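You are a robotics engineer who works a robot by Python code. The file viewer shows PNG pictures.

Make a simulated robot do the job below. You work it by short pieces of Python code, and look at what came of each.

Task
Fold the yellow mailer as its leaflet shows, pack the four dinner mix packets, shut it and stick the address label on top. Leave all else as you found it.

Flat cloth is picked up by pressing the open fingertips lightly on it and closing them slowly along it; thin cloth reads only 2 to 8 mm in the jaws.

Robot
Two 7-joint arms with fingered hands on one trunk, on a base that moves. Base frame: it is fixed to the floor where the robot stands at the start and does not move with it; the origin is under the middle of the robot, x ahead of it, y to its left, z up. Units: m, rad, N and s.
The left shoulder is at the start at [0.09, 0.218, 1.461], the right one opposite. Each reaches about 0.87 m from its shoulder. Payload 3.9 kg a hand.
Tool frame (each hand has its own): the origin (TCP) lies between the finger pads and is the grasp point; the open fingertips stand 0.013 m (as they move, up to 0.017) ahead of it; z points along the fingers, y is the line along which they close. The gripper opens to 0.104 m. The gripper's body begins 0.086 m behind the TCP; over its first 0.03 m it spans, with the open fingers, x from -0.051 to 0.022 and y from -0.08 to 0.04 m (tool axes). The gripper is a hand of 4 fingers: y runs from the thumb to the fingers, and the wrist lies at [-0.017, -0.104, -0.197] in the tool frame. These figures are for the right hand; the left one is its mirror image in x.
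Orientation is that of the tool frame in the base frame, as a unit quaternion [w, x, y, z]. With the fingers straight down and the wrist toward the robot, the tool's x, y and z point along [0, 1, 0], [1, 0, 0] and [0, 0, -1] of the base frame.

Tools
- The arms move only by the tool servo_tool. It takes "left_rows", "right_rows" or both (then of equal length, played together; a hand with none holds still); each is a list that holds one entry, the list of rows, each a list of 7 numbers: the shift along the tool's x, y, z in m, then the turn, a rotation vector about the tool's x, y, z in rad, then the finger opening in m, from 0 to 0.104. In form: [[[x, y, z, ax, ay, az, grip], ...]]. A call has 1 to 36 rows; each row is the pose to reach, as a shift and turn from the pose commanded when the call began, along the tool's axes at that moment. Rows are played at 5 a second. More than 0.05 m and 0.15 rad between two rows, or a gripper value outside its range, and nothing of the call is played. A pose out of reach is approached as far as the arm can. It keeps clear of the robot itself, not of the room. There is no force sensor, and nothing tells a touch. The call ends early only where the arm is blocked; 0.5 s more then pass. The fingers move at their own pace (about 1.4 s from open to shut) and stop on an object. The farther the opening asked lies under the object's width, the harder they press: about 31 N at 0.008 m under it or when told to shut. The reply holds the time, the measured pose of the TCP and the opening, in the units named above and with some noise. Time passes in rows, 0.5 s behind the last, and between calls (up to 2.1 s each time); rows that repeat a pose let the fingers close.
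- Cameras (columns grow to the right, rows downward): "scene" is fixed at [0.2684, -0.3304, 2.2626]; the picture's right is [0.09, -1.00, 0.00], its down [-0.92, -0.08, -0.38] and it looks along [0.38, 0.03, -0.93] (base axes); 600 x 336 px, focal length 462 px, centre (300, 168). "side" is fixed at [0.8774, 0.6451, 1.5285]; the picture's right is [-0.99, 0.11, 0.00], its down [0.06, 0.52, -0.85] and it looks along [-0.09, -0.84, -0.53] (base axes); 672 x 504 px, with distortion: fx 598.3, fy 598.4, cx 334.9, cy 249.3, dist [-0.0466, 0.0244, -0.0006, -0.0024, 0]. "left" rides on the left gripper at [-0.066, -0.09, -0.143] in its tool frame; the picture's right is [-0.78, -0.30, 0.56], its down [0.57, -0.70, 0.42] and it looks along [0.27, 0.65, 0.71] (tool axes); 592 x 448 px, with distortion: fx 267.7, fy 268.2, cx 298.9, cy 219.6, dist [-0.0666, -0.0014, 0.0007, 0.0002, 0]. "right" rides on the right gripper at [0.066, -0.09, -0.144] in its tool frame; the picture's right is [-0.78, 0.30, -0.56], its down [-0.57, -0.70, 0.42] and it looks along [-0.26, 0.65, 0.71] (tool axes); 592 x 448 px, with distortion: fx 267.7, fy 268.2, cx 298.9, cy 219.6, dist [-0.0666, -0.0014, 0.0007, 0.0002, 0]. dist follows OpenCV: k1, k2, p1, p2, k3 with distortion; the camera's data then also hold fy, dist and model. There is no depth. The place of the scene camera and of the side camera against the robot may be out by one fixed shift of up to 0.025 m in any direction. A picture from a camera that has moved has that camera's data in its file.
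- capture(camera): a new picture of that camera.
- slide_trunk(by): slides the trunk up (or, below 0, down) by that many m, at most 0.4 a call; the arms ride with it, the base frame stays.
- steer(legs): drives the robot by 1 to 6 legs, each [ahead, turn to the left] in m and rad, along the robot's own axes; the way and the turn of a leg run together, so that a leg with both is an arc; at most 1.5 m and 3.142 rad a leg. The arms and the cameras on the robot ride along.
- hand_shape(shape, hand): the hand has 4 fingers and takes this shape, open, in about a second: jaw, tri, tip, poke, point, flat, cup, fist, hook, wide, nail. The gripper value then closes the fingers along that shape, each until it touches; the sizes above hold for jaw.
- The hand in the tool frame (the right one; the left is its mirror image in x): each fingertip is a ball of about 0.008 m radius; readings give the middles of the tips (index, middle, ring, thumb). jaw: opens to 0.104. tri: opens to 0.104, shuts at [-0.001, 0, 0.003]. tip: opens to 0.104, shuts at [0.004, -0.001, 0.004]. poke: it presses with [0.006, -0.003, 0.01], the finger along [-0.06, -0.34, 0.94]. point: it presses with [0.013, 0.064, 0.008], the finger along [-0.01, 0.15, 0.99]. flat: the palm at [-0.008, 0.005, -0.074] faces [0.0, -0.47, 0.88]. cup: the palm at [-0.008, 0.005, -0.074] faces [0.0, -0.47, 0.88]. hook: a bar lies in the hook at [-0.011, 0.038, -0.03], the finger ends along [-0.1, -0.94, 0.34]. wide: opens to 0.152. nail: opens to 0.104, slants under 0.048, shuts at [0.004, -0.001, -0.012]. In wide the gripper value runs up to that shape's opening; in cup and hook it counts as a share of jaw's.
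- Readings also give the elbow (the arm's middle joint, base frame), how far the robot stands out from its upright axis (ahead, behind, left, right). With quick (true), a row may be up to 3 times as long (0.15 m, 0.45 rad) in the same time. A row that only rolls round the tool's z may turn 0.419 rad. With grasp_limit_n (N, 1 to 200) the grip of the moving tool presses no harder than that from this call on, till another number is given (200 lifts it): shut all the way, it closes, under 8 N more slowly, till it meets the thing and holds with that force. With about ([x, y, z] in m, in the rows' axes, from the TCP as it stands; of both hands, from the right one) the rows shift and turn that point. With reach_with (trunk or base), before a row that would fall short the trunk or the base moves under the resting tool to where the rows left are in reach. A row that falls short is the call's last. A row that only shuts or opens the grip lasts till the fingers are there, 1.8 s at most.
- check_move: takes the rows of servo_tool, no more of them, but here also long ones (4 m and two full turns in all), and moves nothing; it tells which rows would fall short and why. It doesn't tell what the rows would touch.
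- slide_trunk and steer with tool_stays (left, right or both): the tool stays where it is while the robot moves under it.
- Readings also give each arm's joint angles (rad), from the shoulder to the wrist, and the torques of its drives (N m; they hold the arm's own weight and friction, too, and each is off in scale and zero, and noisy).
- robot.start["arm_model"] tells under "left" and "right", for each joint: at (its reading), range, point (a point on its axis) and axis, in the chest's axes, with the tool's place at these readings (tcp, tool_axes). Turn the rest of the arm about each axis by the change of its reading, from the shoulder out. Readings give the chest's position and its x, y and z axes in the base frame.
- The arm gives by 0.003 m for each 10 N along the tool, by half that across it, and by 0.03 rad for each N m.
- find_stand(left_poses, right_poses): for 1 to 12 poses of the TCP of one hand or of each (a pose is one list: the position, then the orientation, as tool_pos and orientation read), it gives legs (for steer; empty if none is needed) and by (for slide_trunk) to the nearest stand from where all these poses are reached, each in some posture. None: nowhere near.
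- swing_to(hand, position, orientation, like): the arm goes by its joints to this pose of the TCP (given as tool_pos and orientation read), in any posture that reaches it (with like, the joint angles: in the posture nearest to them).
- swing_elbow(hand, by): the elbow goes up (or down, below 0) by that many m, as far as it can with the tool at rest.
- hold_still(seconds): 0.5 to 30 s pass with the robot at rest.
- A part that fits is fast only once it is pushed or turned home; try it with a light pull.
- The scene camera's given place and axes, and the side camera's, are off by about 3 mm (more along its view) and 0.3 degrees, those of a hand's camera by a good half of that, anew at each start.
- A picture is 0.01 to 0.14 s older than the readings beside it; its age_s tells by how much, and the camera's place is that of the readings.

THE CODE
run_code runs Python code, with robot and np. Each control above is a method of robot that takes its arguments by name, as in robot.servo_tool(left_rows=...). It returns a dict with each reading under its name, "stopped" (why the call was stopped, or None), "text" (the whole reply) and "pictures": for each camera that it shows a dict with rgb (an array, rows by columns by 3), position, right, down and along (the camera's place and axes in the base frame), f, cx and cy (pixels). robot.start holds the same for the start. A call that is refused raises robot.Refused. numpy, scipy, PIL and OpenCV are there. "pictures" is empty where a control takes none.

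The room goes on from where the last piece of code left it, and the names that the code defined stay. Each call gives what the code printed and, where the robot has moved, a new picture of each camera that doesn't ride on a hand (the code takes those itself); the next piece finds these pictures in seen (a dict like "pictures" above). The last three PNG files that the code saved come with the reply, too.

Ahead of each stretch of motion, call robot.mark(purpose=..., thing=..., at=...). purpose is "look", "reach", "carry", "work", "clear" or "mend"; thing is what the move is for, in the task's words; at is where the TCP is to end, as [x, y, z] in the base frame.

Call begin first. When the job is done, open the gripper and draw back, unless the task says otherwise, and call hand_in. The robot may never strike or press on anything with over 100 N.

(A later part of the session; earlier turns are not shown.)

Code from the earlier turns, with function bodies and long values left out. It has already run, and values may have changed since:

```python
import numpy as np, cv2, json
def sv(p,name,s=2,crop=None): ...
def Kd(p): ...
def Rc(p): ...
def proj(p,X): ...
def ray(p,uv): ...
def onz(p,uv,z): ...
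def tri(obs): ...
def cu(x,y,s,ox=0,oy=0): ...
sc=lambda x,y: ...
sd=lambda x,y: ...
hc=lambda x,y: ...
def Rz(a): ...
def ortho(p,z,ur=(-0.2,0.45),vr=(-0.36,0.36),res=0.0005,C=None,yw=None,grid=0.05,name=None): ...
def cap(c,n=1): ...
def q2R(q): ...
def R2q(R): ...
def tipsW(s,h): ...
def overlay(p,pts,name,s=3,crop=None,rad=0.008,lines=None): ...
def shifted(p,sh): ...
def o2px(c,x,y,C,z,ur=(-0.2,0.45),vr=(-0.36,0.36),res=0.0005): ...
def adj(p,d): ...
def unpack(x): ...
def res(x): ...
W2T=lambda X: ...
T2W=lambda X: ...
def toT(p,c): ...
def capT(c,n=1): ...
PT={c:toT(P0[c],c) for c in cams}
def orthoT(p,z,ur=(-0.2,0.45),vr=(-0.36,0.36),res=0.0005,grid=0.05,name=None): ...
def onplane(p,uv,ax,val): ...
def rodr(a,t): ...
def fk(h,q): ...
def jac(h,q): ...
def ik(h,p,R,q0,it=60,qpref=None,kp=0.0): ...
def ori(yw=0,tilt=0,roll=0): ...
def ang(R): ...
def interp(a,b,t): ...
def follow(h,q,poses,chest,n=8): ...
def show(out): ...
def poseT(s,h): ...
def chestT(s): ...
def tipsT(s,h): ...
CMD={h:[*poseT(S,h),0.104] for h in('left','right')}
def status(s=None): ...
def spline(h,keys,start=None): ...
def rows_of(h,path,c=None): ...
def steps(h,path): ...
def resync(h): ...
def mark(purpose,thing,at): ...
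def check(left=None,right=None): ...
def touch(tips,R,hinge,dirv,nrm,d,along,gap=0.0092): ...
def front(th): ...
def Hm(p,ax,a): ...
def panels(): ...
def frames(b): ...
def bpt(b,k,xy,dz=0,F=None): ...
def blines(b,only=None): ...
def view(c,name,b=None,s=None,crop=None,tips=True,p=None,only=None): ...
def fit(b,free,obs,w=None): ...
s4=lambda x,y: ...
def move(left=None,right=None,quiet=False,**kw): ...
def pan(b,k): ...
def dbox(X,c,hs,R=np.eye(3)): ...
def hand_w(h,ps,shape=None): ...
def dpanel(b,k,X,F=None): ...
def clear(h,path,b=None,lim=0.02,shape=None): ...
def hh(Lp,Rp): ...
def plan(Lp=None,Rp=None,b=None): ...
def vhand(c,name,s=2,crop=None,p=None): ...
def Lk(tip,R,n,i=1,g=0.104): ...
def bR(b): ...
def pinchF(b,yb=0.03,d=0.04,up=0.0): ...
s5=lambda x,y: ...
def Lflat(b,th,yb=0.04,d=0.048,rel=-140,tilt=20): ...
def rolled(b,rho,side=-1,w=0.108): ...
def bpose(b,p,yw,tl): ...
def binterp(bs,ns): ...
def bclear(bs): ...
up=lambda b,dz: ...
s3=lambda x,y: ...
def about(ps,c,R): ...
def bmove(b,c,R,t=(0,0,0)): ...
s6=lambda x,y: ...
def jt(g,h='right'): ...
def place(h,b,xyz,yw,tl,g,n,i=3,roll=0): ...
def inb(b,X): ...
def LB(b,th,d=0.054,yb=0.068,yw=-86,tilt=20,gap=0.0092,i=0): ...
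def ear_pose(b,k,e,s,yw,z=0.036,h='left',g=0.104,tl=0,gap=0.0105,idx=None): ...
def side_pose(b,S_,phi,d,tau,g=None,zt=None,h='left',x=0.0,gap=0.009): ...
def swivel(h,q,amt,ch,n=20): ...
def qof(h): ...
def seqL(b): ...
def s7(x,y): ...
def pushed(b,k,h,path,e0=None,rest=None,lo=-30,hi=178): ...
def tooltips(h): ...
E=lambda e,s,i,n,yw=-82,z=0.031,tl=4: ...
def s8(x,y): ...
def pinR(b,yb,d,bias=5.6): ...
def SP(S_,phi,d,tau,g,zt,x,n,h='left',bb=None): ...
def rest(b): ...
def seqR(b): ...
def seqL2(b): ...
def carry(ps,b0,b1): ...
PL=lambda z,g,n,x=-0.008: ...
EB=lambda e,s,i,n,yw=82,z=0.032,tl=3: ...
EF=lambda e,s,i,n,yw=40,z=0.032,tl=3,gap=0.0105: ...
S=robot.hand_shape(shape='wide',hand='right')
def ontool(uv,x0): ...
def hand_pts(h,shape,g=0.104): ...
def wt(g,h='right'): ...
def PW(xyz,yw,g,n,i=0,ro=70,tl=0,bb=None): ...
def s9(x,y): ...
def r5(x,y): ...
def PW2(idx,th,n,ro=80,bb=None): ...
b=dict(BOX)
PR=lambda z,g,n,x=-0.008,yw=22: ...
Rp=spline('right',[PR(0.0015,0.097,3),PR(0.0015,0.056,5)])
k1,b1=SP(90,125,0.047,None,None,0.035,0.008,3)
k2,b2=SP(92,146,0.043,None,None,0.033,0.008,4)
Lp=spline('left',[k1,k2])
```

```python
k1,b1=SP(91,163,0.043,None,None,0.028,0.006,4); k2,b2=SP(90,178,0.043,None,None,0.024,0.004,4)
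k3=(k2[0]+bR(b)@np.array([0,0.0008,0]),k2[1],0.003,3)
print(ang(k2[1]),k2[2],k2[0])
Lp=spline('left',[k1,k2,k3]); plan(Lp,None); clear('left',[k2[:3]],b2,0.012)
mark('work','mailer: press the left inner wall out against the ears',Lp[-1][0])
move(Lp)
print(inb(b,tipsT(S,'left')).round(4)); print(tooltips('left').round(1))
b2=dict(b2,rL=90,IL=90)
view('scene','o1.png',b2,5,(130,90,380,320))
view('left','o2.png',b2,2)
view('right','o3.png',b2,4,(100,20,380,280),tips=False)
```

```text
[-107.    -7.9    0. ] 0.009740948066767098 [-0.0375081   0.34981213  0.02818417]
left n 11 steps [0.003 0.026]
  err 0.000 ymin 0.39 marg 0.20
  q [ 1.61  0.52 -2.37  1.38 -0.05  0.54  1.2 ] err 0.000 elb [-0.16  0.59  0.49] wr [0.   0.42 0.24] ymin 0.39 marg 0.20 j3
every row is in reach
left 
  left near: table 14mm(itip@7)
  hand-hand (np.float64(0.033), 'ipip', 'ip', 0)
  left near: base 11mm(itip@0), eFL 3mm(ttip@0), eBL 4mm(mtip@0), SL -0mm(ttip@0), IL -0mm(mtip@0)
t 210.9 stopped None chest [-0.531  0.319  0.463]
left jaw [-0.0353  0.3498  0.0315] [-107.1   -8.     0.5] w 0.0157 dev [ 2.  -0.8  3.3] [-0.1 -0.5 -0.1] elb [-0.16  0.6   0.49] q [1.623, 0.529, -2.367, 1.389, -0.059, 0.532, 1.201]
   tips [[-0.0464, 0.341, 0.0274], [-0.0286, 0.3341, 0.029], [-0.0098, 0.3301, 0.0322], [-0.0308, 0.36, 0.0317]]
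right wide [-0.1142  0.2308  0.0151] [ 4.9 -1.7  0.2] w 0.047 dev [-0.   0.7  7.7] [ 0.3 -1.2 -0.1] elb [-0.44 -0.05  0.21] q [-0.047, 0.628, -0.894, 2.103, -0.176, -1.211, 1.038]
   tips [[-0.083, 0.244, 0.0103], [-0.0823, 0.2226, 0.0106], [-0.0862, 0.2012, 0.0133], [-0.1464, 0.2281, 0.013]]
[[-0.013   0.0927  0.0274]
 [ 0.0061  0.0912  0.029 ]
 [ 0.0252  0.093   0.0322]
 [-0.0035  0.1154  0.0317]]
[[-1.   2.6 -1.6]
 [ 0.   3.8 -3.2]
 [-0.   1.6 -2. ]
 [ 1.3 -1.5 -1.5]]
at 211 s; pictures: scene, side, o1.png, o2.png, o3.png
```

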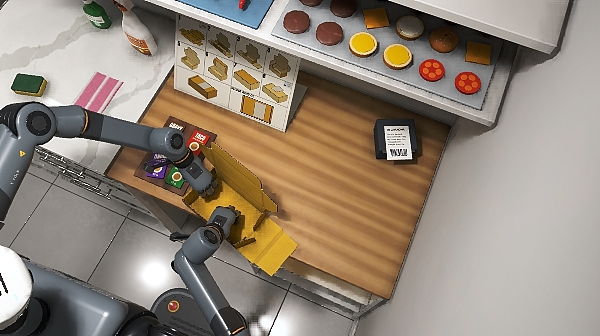

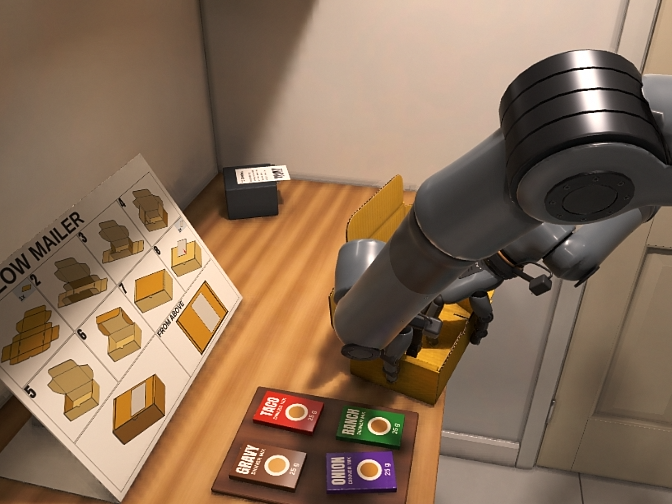

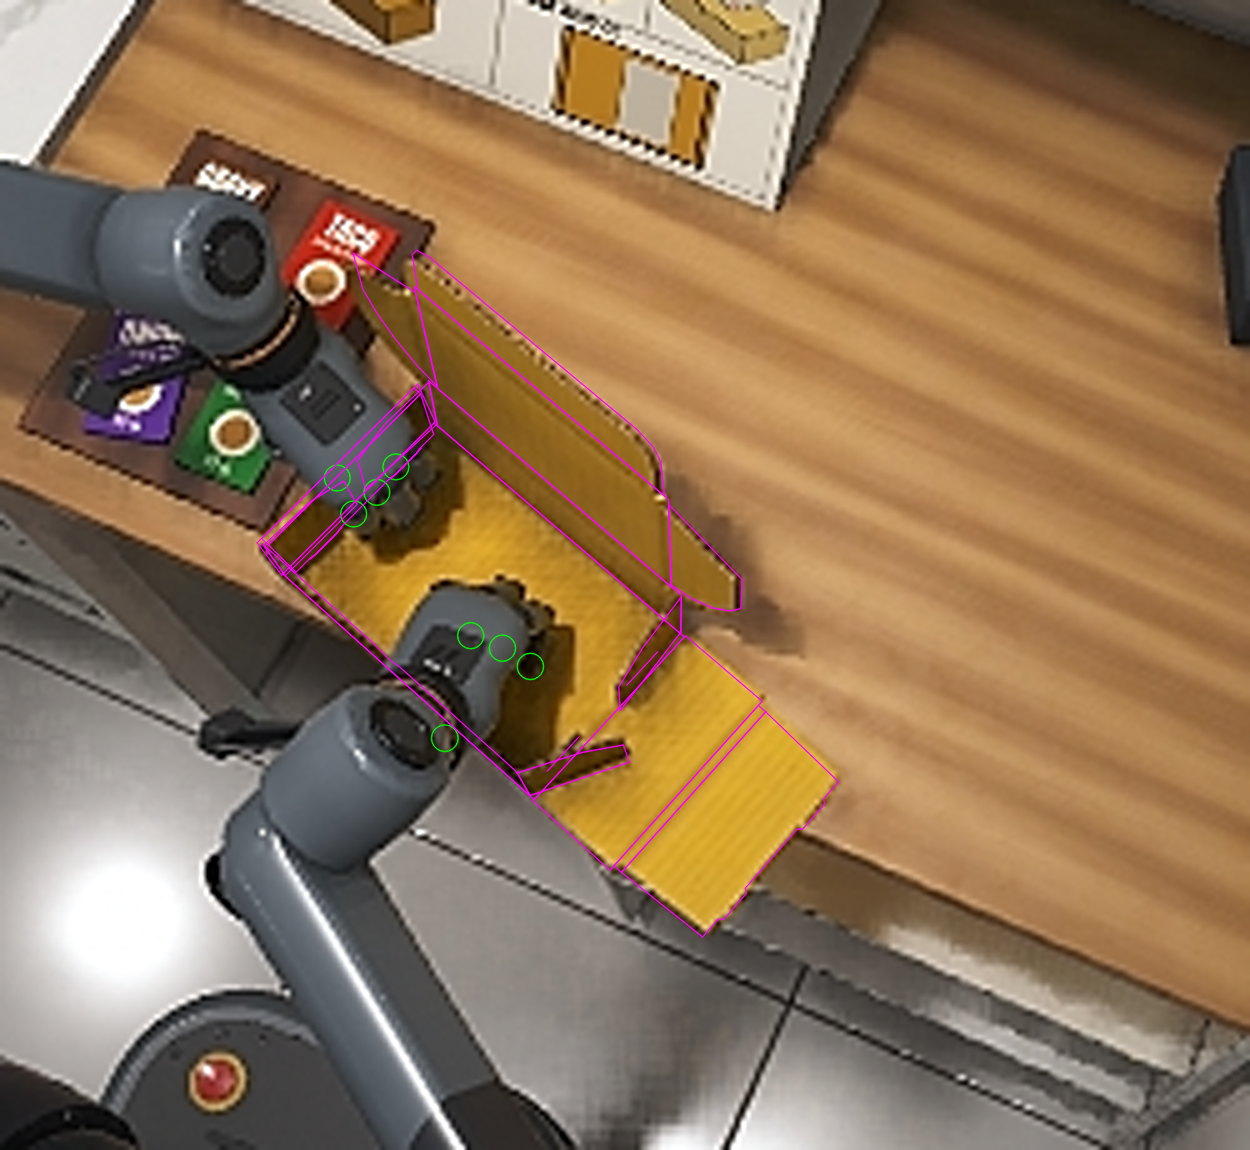

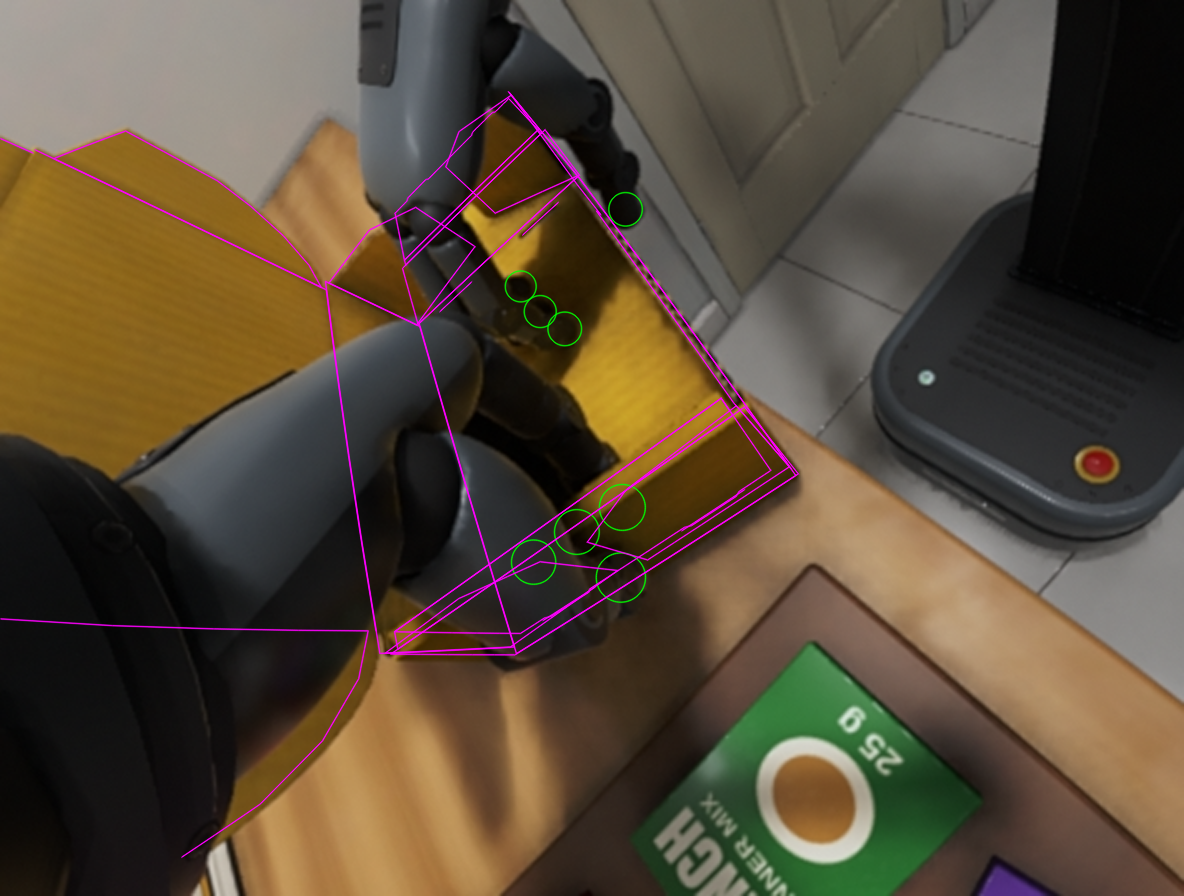

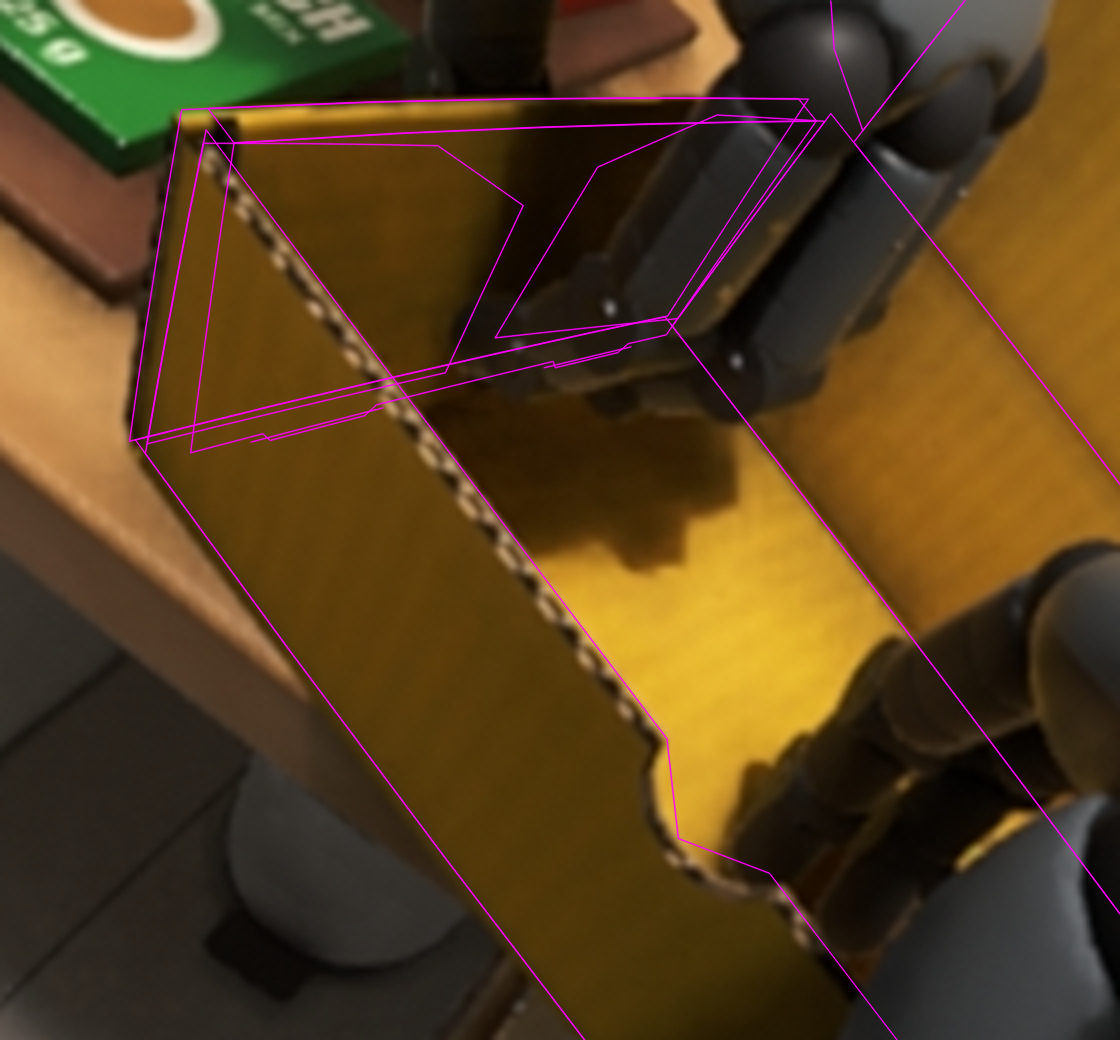

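```python
print(S['text']); print([k for k in S])
p=capT('right',4); PT['right']=p
im=p['rgb'].astype(float)
from PIL import Image
c=np.clip((im[30:150,120:330]/255)**0.5*255*1.2,0,255).astype(np.uint8)
Image.fromarray(c).resize((210*6,120*6),Image.BICUBIC).save('o3.png')
p=capT('scene',4); im=p['rgb'].astype(float)
c=np.clip((im[155:220,175:240]/255)**0.6*255*1.1,0,255).astype(np.uint8)
Image.fromarray(c).resize((65*14,65*14),Image.BICUBIC).save('o1.png')
view('side','o2.png',None,7,(330,320,480,420),tips=False)
```

```text
clock: 210.9
left_tool_pos: [0.7222, 0.0273, 0.9325]
left_orientation: [-0.065, 0.949, -0.309, 0.026]
left_width: 0.0157
left_shape: jaw
left_fingertips: [[-0.0081, 0.0121, 0.0024], [0.011, 0.0133, 0.0008], [0.0301, 0.0111, -0.002], [0.0013, -0.011, 0.0014]]
left_joint angles: [1.623, 0.529, -2.367, 1.389, -0.059, 0.532, 1.201]
left_joint torques: [12.78, 0.84, 3.39, 0.22, 0.16, 0.46, 0.12]
left_elbow: [0.6822, 0.3006, 1.3906]
right_tool_pos: [0.6089, -0.0596, 0.9161]
right_orientation: [-0.013, 0.788, 0.615, -0.008]
right_width: 0.047
right_shape: wide
right_fingertips: [[0.0105, 0.0323, 0.0039], [-0.0109, 0.0312, 0.0035], [-0.0319, 0.0254, 0.0009], [0.0001, -0.0322, 0.0031]]
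right_joint angles: [-0.047, 0.628, -0.894, 2.103, -0.176, -1.211, 1.038]
right_joint torques: [0.17, 3.12, -0.57, 1.84, 1.05, -0.9, -0.21]
right_elbow: [0.207, -0.2236, 1.1133]
left joints allow a turn about the tool's z of: [2.618, -2.094]
trunk travel left (down, up): [-0.817, 0.123]
robot x, y, heading: [0.2454, 0.1556, -0.294]
stands out: [0.576, 0.242, 0.334, 0.45]
chest position: [0.243, 0.1594, 1.3639]
chest axes: [[0.9573, -0.2891, 0.0015], [0.2891, 0.9573, -0.0006], [-0.0012, 0.001, 1.0]]
['stopped', 'text', 'clock', 'left_tool_pos', 'left_orientation', 'left_width', 'left_shape', 'left_fingertips', 'left_joint angles', 'left_joint torques', 'left_elbow', 'right_tool_pos', 'right_orientation', 'right_width', 'right_shape', 'right_fingertips', 'right_joint angles', 'right_joint torques', 'right_elbow', "left joints allow a turn about the tool's z of", 'trunk travel left (down, up)', 'robot x, y, heading', 'stands out', 'chest position', 'chest axes', 'pictures']
at 211 s; pictures: o3.png, o1.png, o2.png
```

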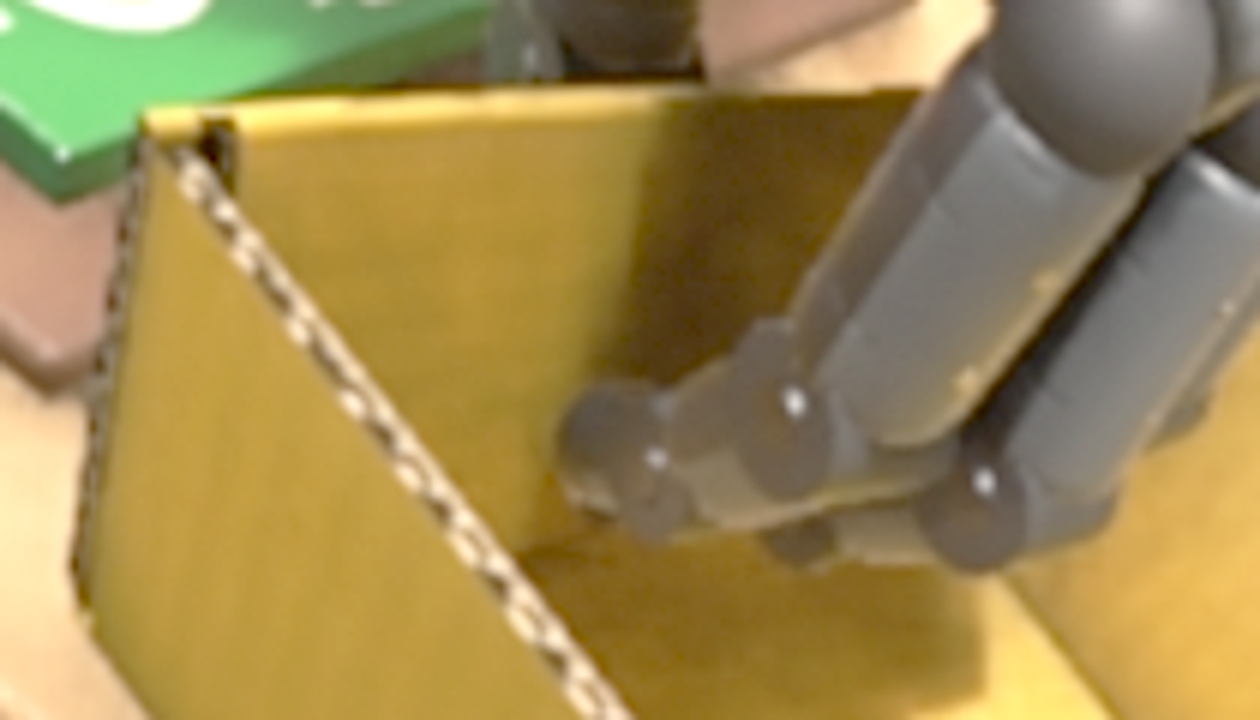

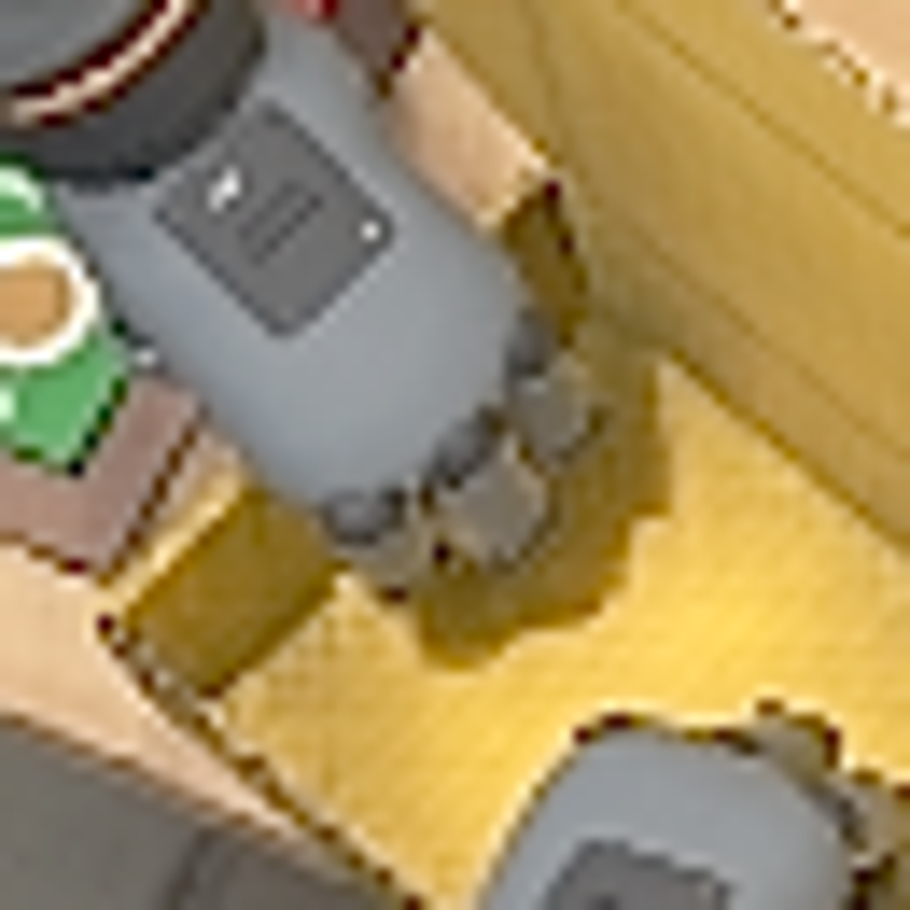

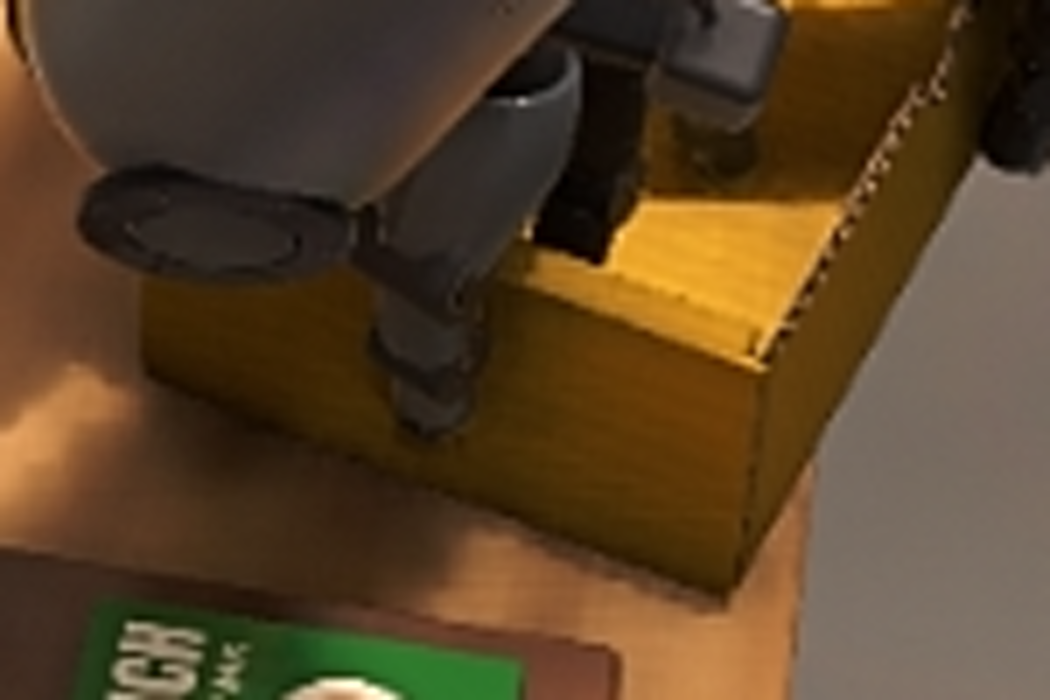

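```python
p0=CMD['left']
Lp=spline('left',[(p0[0]+[0,0,-0.008],p0[1],0.003,4)])
mark('work','mailer: press the left inner wall down into its slots',Lp[-1][0])
move(Lp)
print(inb(b,tipsT(S,'left')).round(4)); print(tooltips('left').round(1))
def gam(c,name,crop,s,g=0.5,k=1.2,n=4):
    p=capT(c,n); PT[c]=p; im=p['rgb'].astype(float)[crop[1]:crop[3],crop[0]:crop[2]]
    Image.fromarray(np.clip((im/255)**g*255*k,0,255).astype(np.uint8)).resize((im.shape[1]*s,im.shape[0]*s),Image.BICUBIC).save(name)
gam('right','o3.png',(120,30,330,150),6)
view('side','o2.png',None,7,(330,320,480,420),tips=False)
```

```text
t 212.0 stopped None chest [-0.531  0.318  0.463]
left jaw [-0.0351  0.3509  0.0283] [-106.9   -8.1    0.8] w 0.0156 dev [2.1 0.3 8.1] [-0.1 -0.8 -0. ] elb [-0.16  0.59  0.49] q [1.613, 0.524, -2.365, 1.379, -0.059, 0.532, 1.194]
   tips [[-0.0457, 0.3443, 0.0249], [-0.0273, 0.337, 0.0254], [-0.0096, 0.3322, 0.0286], [-0.0324, 0.3598, 0.0296]]
right wide [-0.1144  0.2308  0.0151] [ 4.9 -1.6  0.1] w 0.047 dev [-0.2  0.7  7.7] [ 0.2 -1.3 -0.1] elb [-0.44 -0.05  0.21] q [-0.047, 0.628, -0.894, 2.103, -0.178, -1.211, 1.038]
   tips [[-0.0833, 0.244, 0.0103], [-0.0825, 0.2226, 0.0107], [-0.0864, 0.2012, 0.0134], [-0.1466, 0.2282, 0.0129]]
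[[-0.0132  0.096   0.0249]
 [ 0.0065  0.0944  0.0254]
 [ 0.0248  0.095   0.0286]
 [-0.0051  0.1147  0.0296]]
[[-1.1  0.3 -2.1]
 [ 0.5  1.8 -2.5]
 [-0.2  0.8 -1.4]
 [ 0.   0.1 -2.9]]
at 212 s; pictures: scene, side, o3.png, o2.png
```

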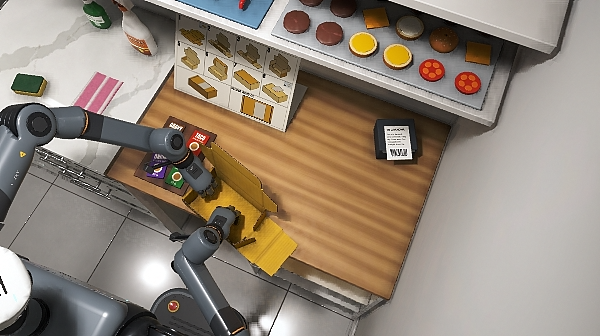

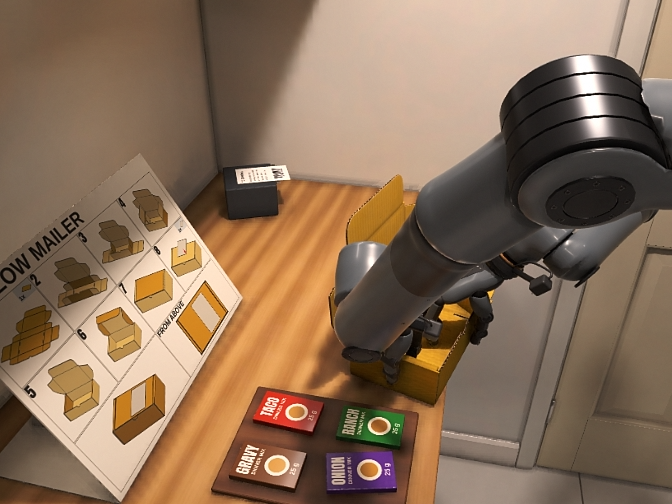

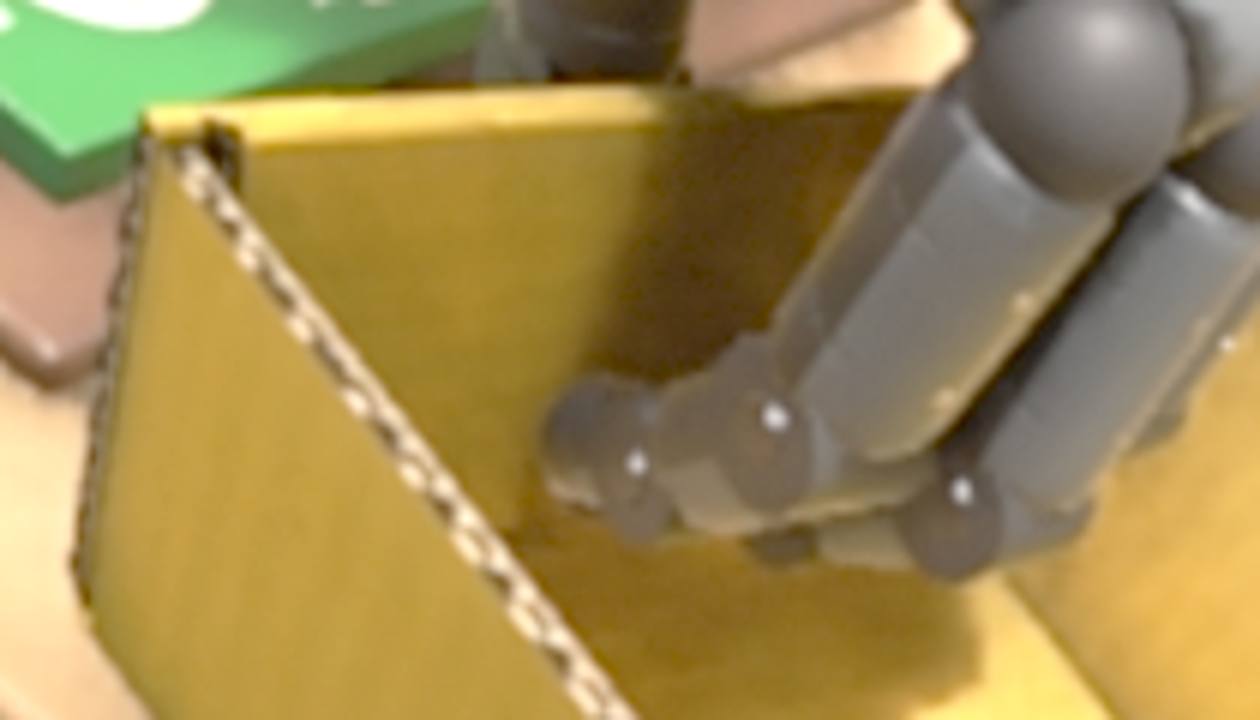

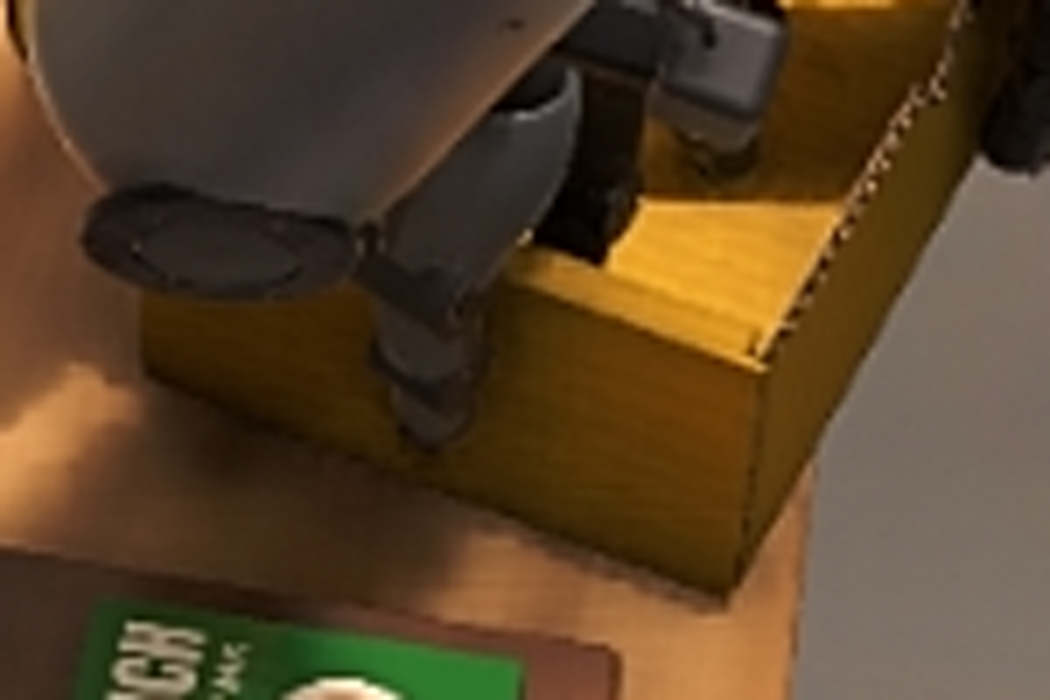

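```python
b.update(SL=90,rL=90,IL=90,eFL=90,eBL=90,F=88)
P0=lambda x,y,z,yw,tl,g,n,i=0: place('right',b,(x,y,z),yw,tl,g,n,i)
def EFk(e,s,yw,tl,n,g=0.09,z=0.036,idx=0):
    ps=ear_pose(b,'eFR',e,s,yw,z=z,h='right',g=g,tl=tl,idx=idx); return ps+(n,)
for e,s,yw,tl in[(55,0.046,70,10),(90,0.046,70,10),(125,0.048,70,10),(160,0.05,70,10),(55,0.046,85,10),(90,0.046,85,10),(125,0.048,85,10),(160,0.05,85,10)]:
    k=EFk(e,s,yw,tl,1); print(e,yw,inb(b,k[0]+jt(k[2])@k[1].T).round(3).tolist(),pushed(b,'eFR','right',[k[:3]],e0=e-3))
    clear('right',[k[:3]],dict(b,eFR=e),0.008)
```

```text
55 70 [[-0.036, -0.14, 0.036], [-0.015, -0.148, 0.036], [0.007, -0.156, 0.04], [-0.061, -0.242, 0.02]] [(58, 'mtip')]
  right near: eFR -2mm(mtip@0)
90 70 [[-0.022, -0.115, 0.036], [-0.001, -0.123, 0.036], [0.021, -0.132, 0.04], [-0.047, -0.218, 0.02]] [(89, 'itip')]
  right near: eFR 1mm(itip@0), eBR 5mm(mtip@0)
125 70 [[-0.022, -0.086, 0.036], [-0.001, -0.094, 0.036], [0.02, -0.102, 0.04], [-0.048, -0.188, 0.02]] [(124, 'itip')]
  right near: eFR 1mm(itip@0), eBR -1mm(rd@0)
160 70 [[-0.041, -0.062, 0.036], [-0.02, -0.069, 0.036], [0.002, -0.078, 0.04], [-0.066, -0.164, 0.02]] [(159, 'itip')]
  right near: eFR 1mm(itip@0)
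55 85 [[-0.036, -0.14, 0.036], [-0.014, -0.142, 0.036], [0.009, -0.145, 0.04], [-0.034, -0.245, 0.02]] [(64, 'mtip')]
  right near: eFR -6mm(mtip@0)
90 85 [[-0.022, -0.115, 0.036], [0.001, -0.117, 0.036], [0.024, -0.12, 0.04], [-0.02, -0.221, 0.02]] [(89, 'itip')]
  right near: eFR 1mm(itip@0), eBR 0mm(mtip@0)
125 85 [[-0.022, -0.086, 0.036], [-0.0, -0.088, 0.036], [0.023, -0.091, 0.04], [-0.02, -0.192, 0.02]] [(124, 'itip')]
  right near: eFR 1mm(itip@0)
160 85 [[-0.041, -0.062, 0.036], [-0.018, -0.064, 0.036], [0.005, -0.066, 0.04], [-0.039, -0.167, 0.02]] [(159, 'itip')]
  right near: eFR 1mm(itip@0)
at 212 s; pictures: none, as the robot has not moved
```

```python
keys=[PR(0.022,0.075,3),P0(-0.02,-0.03,0.078,34,0,0.085,4),P0(-0.03,-0.10,0.088,52,5,0.085,4),P0(-0.044,-0.155,0.07,62,8,0.085,4),
      EFk(48,0.046,64,8,3,g=0.085),EFk(90,0.046,68,8,3,g=0.085),EFk(125,0.048,70,8,3,g=0.085),EFk(163,0.049,72,8,4,g=0.085),
      EFk(140,0.052,76,10,2,g=0.085,z=0.058),P0(-0.02,-0.09,0.088,80,16,0.09,3)]
Rp=spline('right',keys); plan(None,Rp,b)
print(pushed(b,'eFR','right',Rp)); print([e for e,_ in pushed(b,'eBR','right',Rp)])
for j in (0,3,6,10,14,17,27): print(j,inb(b,Rp[j][0]+jt(Rp[j][2])@Rp[j][1].T).round(3).tolist())
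show(follow('right',np.array(S['right_joint angles']),[x[:2] for x in Rp],chestT(S),1)[::4])
```

```text
right n 33 steps [0.023 0.09 ]
  err 0.000 ymin -0.19 marg 0.06
  q [ 0.92  1.66 -1.87  2.23  0.78  0.21  0.17] err 0.000 elb [-0.36 -0.18  0.5 ] wr [-0.18 -0.03  0.24] ymin -0.18 marg 0.28 j4
every row is in reach
right 
  right near: table -3mm(itip@0), base -6mm(itip@0), F -1mm(tp@0), eFR -7mm(itip@19), IR 13mm(ttip@23), eBR -8mm(rtip@22), rR 13mm(ttip@24), SR 13mm(ttip@25)
  hand-hand (np.float64(0.038), 'mpip', 'ipip', 0)
[(60, 'tp'), (60, 'tp'), (60, 'tm'), (60, 'td'), (60, 'ttip'), (60, 'ttip'), (60, 'ttip'), (60, 'ttip'), (60, 'ttip'), (60, 'mtip'), (60, 'itip'), (60, 'itip'), (60, 'itip'), (60, 'itip'), (60, 'itip'), (60, 'itip'), (60, 'mtip'), (60, 'id'), (61, 'id'), (78, 'id'), (91, 'id'), (103, 'id'), (114, 'id'), (125, 'id'), (136, 'id'), (148, 'id'), (158, 'itip'), (162, 'itip'), (152, 'itip'), (138, 'itip'), (60, 'itip'), (60, 'itip'), (60, 'itip')]
[83, 83, 83, 83, 83, 83, 83, 83, 83, 83, 83, 83, 83, 83, 83, 83, 83, 83, 83, 83, 83, 86, 96, 105, 111, 116, 83, 83, 83, 83, 83, 83, 83]
0 [[-0.016, -0.01, 0.005], [-0.008, -0.03, 0.005], [0.001, -0.05, 0.009], [-0.082, -0.048, 0.011]]
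3 [[-0.017, -0.012, 0.035], [-0.008, -0.032, 0.035], [0.001, -0.053, 0.039], [-0.099, -0.059, 0.042]]
6 [[-0.02, -0.03, 0.078], [-0.008, -0.048, 0.078], [0.005, -0.067, 0.082], [-0.098, -0.096, 0.081]]
10 [[-0.03, -0.1, 0.088], [-0.013, -0.114, 0.088], [0.005, -0.128, 0.092], [-0.083, -0.186, 0.082]]
14 [[-0.044, -0.155, 0.07], [-0.024, -0.165, 0.07], [-0.004, -0.177, 0.074], [-0.081, -0.249, 0.059]]
17 [[-0.041, -0.144, 0.036], [-0.021, -0.153, 0.036], [-0.0, -0.164, 0.04], [-0.075, -0.239, 0.025]]
27 [[-0.043, -0.061, 0.036], [-0.022, -0.068, 0.036], [-0.001, -0.076, 0.04], [-0.064, -0.16, 0.025]]
  q [-0.04  0.63 -0.89  2.1  -0.16 -1.22  1.03] err 0.000 elb [-0.44 -0.05  0.22] wr [-0.21  0.21  0.21] ymin -0.05 marg 0.42 j4
  q [-0.07  0.72 -0.85  2.28 -0.09 -1.27  0.95] err 0.000 elb [-0.45 -0.08  0.23] wr [-0.22  0.19  0.26] ymin -0.08 marg 0.23 j4
  q [-0.25  1.08 -0.65  2.45  0.14 -0.9   0.73] err 0.000 elb [-0.48 -0.15  0.31] wr [-0.24  0.1   0.28] ymin -0.15 marg 0.07 j4
  q [-0.6   1.49 -0.36  2.4   0.34 -0.28  0.57] err 0.000 elb [-0.5  -0.19  0.44] wr [-0.25 -0.01  0.26] ymin -0.19 marg 0.12 j4
  q [-0.47  1.5  -0.55  2.26  0.36 -0.13  0.45] err 0.000 elb [-0.48 -0.19  0.43] wr [-0.25 -0.03  0.22] ymin -0.19 marg 0.25 j4
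  q [-0.06  1.5  -0.89  2.21  0.51 -0.14  0.36] err 0.000 elb [-0.43 -0.19  0.42] wr [-0.21 -0.01  0.21] ymin -0.19 marg 0.30 j4
  q [ 0.07  1.42 -0.97  2.22  0.53 -0.23  0.33] err 0.000 elb [-0.41 -0.18  0.4 ] wr [-0.2   0.02  0.21] ymin -0.18 marg 0.29 j4
  q [ 0.15  1.44 -1.04  2.25  0.58 -0.23  0.27] err 0.000 elb [-0.4  -0.18  0.4 ] wr [-0.19  0.03  0.22] ymin -0.18 marg 0.27 j4
  q [ 0.92  1.66 -1.87  2.23  0.78  0.21  0.17] err 0.000 elb [-0.36 -0.18  0.5 ] wr [-0.18 -0.03  0.24] ymin -0.18 marg 0.28 j4
at 212 s; pictures: scene, side
```

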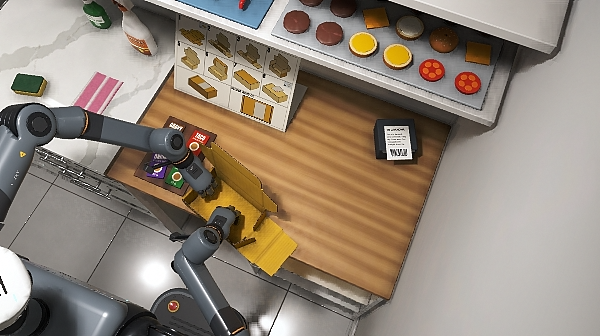

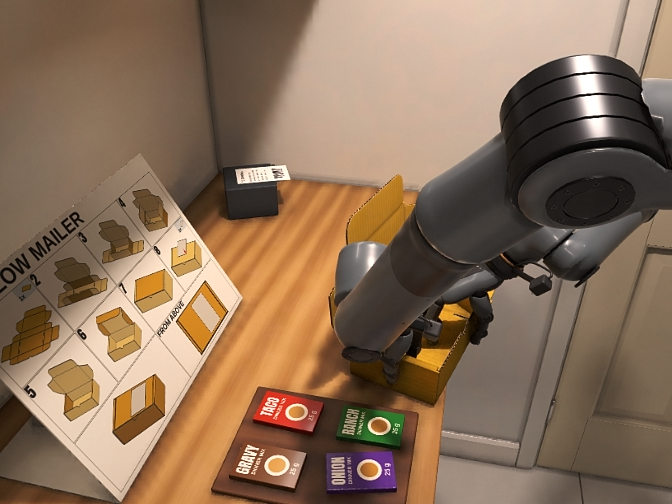

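```python
mark('mend','mailer: fold the front right ear in again',Rp[-1][0])
move(None,Rp)
view('scene','o1.png',b,5,(130,90,380,320))
view('left','o2.png',b,2)
view('right','o3.png',b,2)
```

```text
t 219.2 stopped None chest [-0.531  0.32   0.464]
left jaw [-0.0352  0.3504  0.0283] [-107.    -8.     0.5] w 0.0148 dev [ 2.1 -0.2  8.1] [-0.1 -0.5 -0. ] elb [-0.16  0.59  0.49] q [1.611, 0.524, -2.365, 1.379, -0.059, 0.532, 1.194]
   tips [[-0.0457, 0.3437, 0.025], [-0.0274, 0.3365, 0.0253], [-0.0096, 0.3317, 0.0285], [-0.0324, 0.3593, 0.0296]]
right wide [-0.1218  0.1174  0.0792] [62.8 16.1  0.1] w 0.0907 dev [-1.5  0.5  2. ] [ 0.1  0.1 -0.1] elb [-0.37 -0.18  0.49] q [0.843, 1.67, -1.785, 2.236, 0.735, 0.199, 0.202]
   tips [[-0.1084, 0.1694, 0.089], [-0.088, 0.1589, 0.0903], [-0.0681, 0.1474, 0.0935], [-0.1454, 0.0728, 0.0618]]
at 219 s; pictures: scene, side, o1.png, o2.png, o3.png
```

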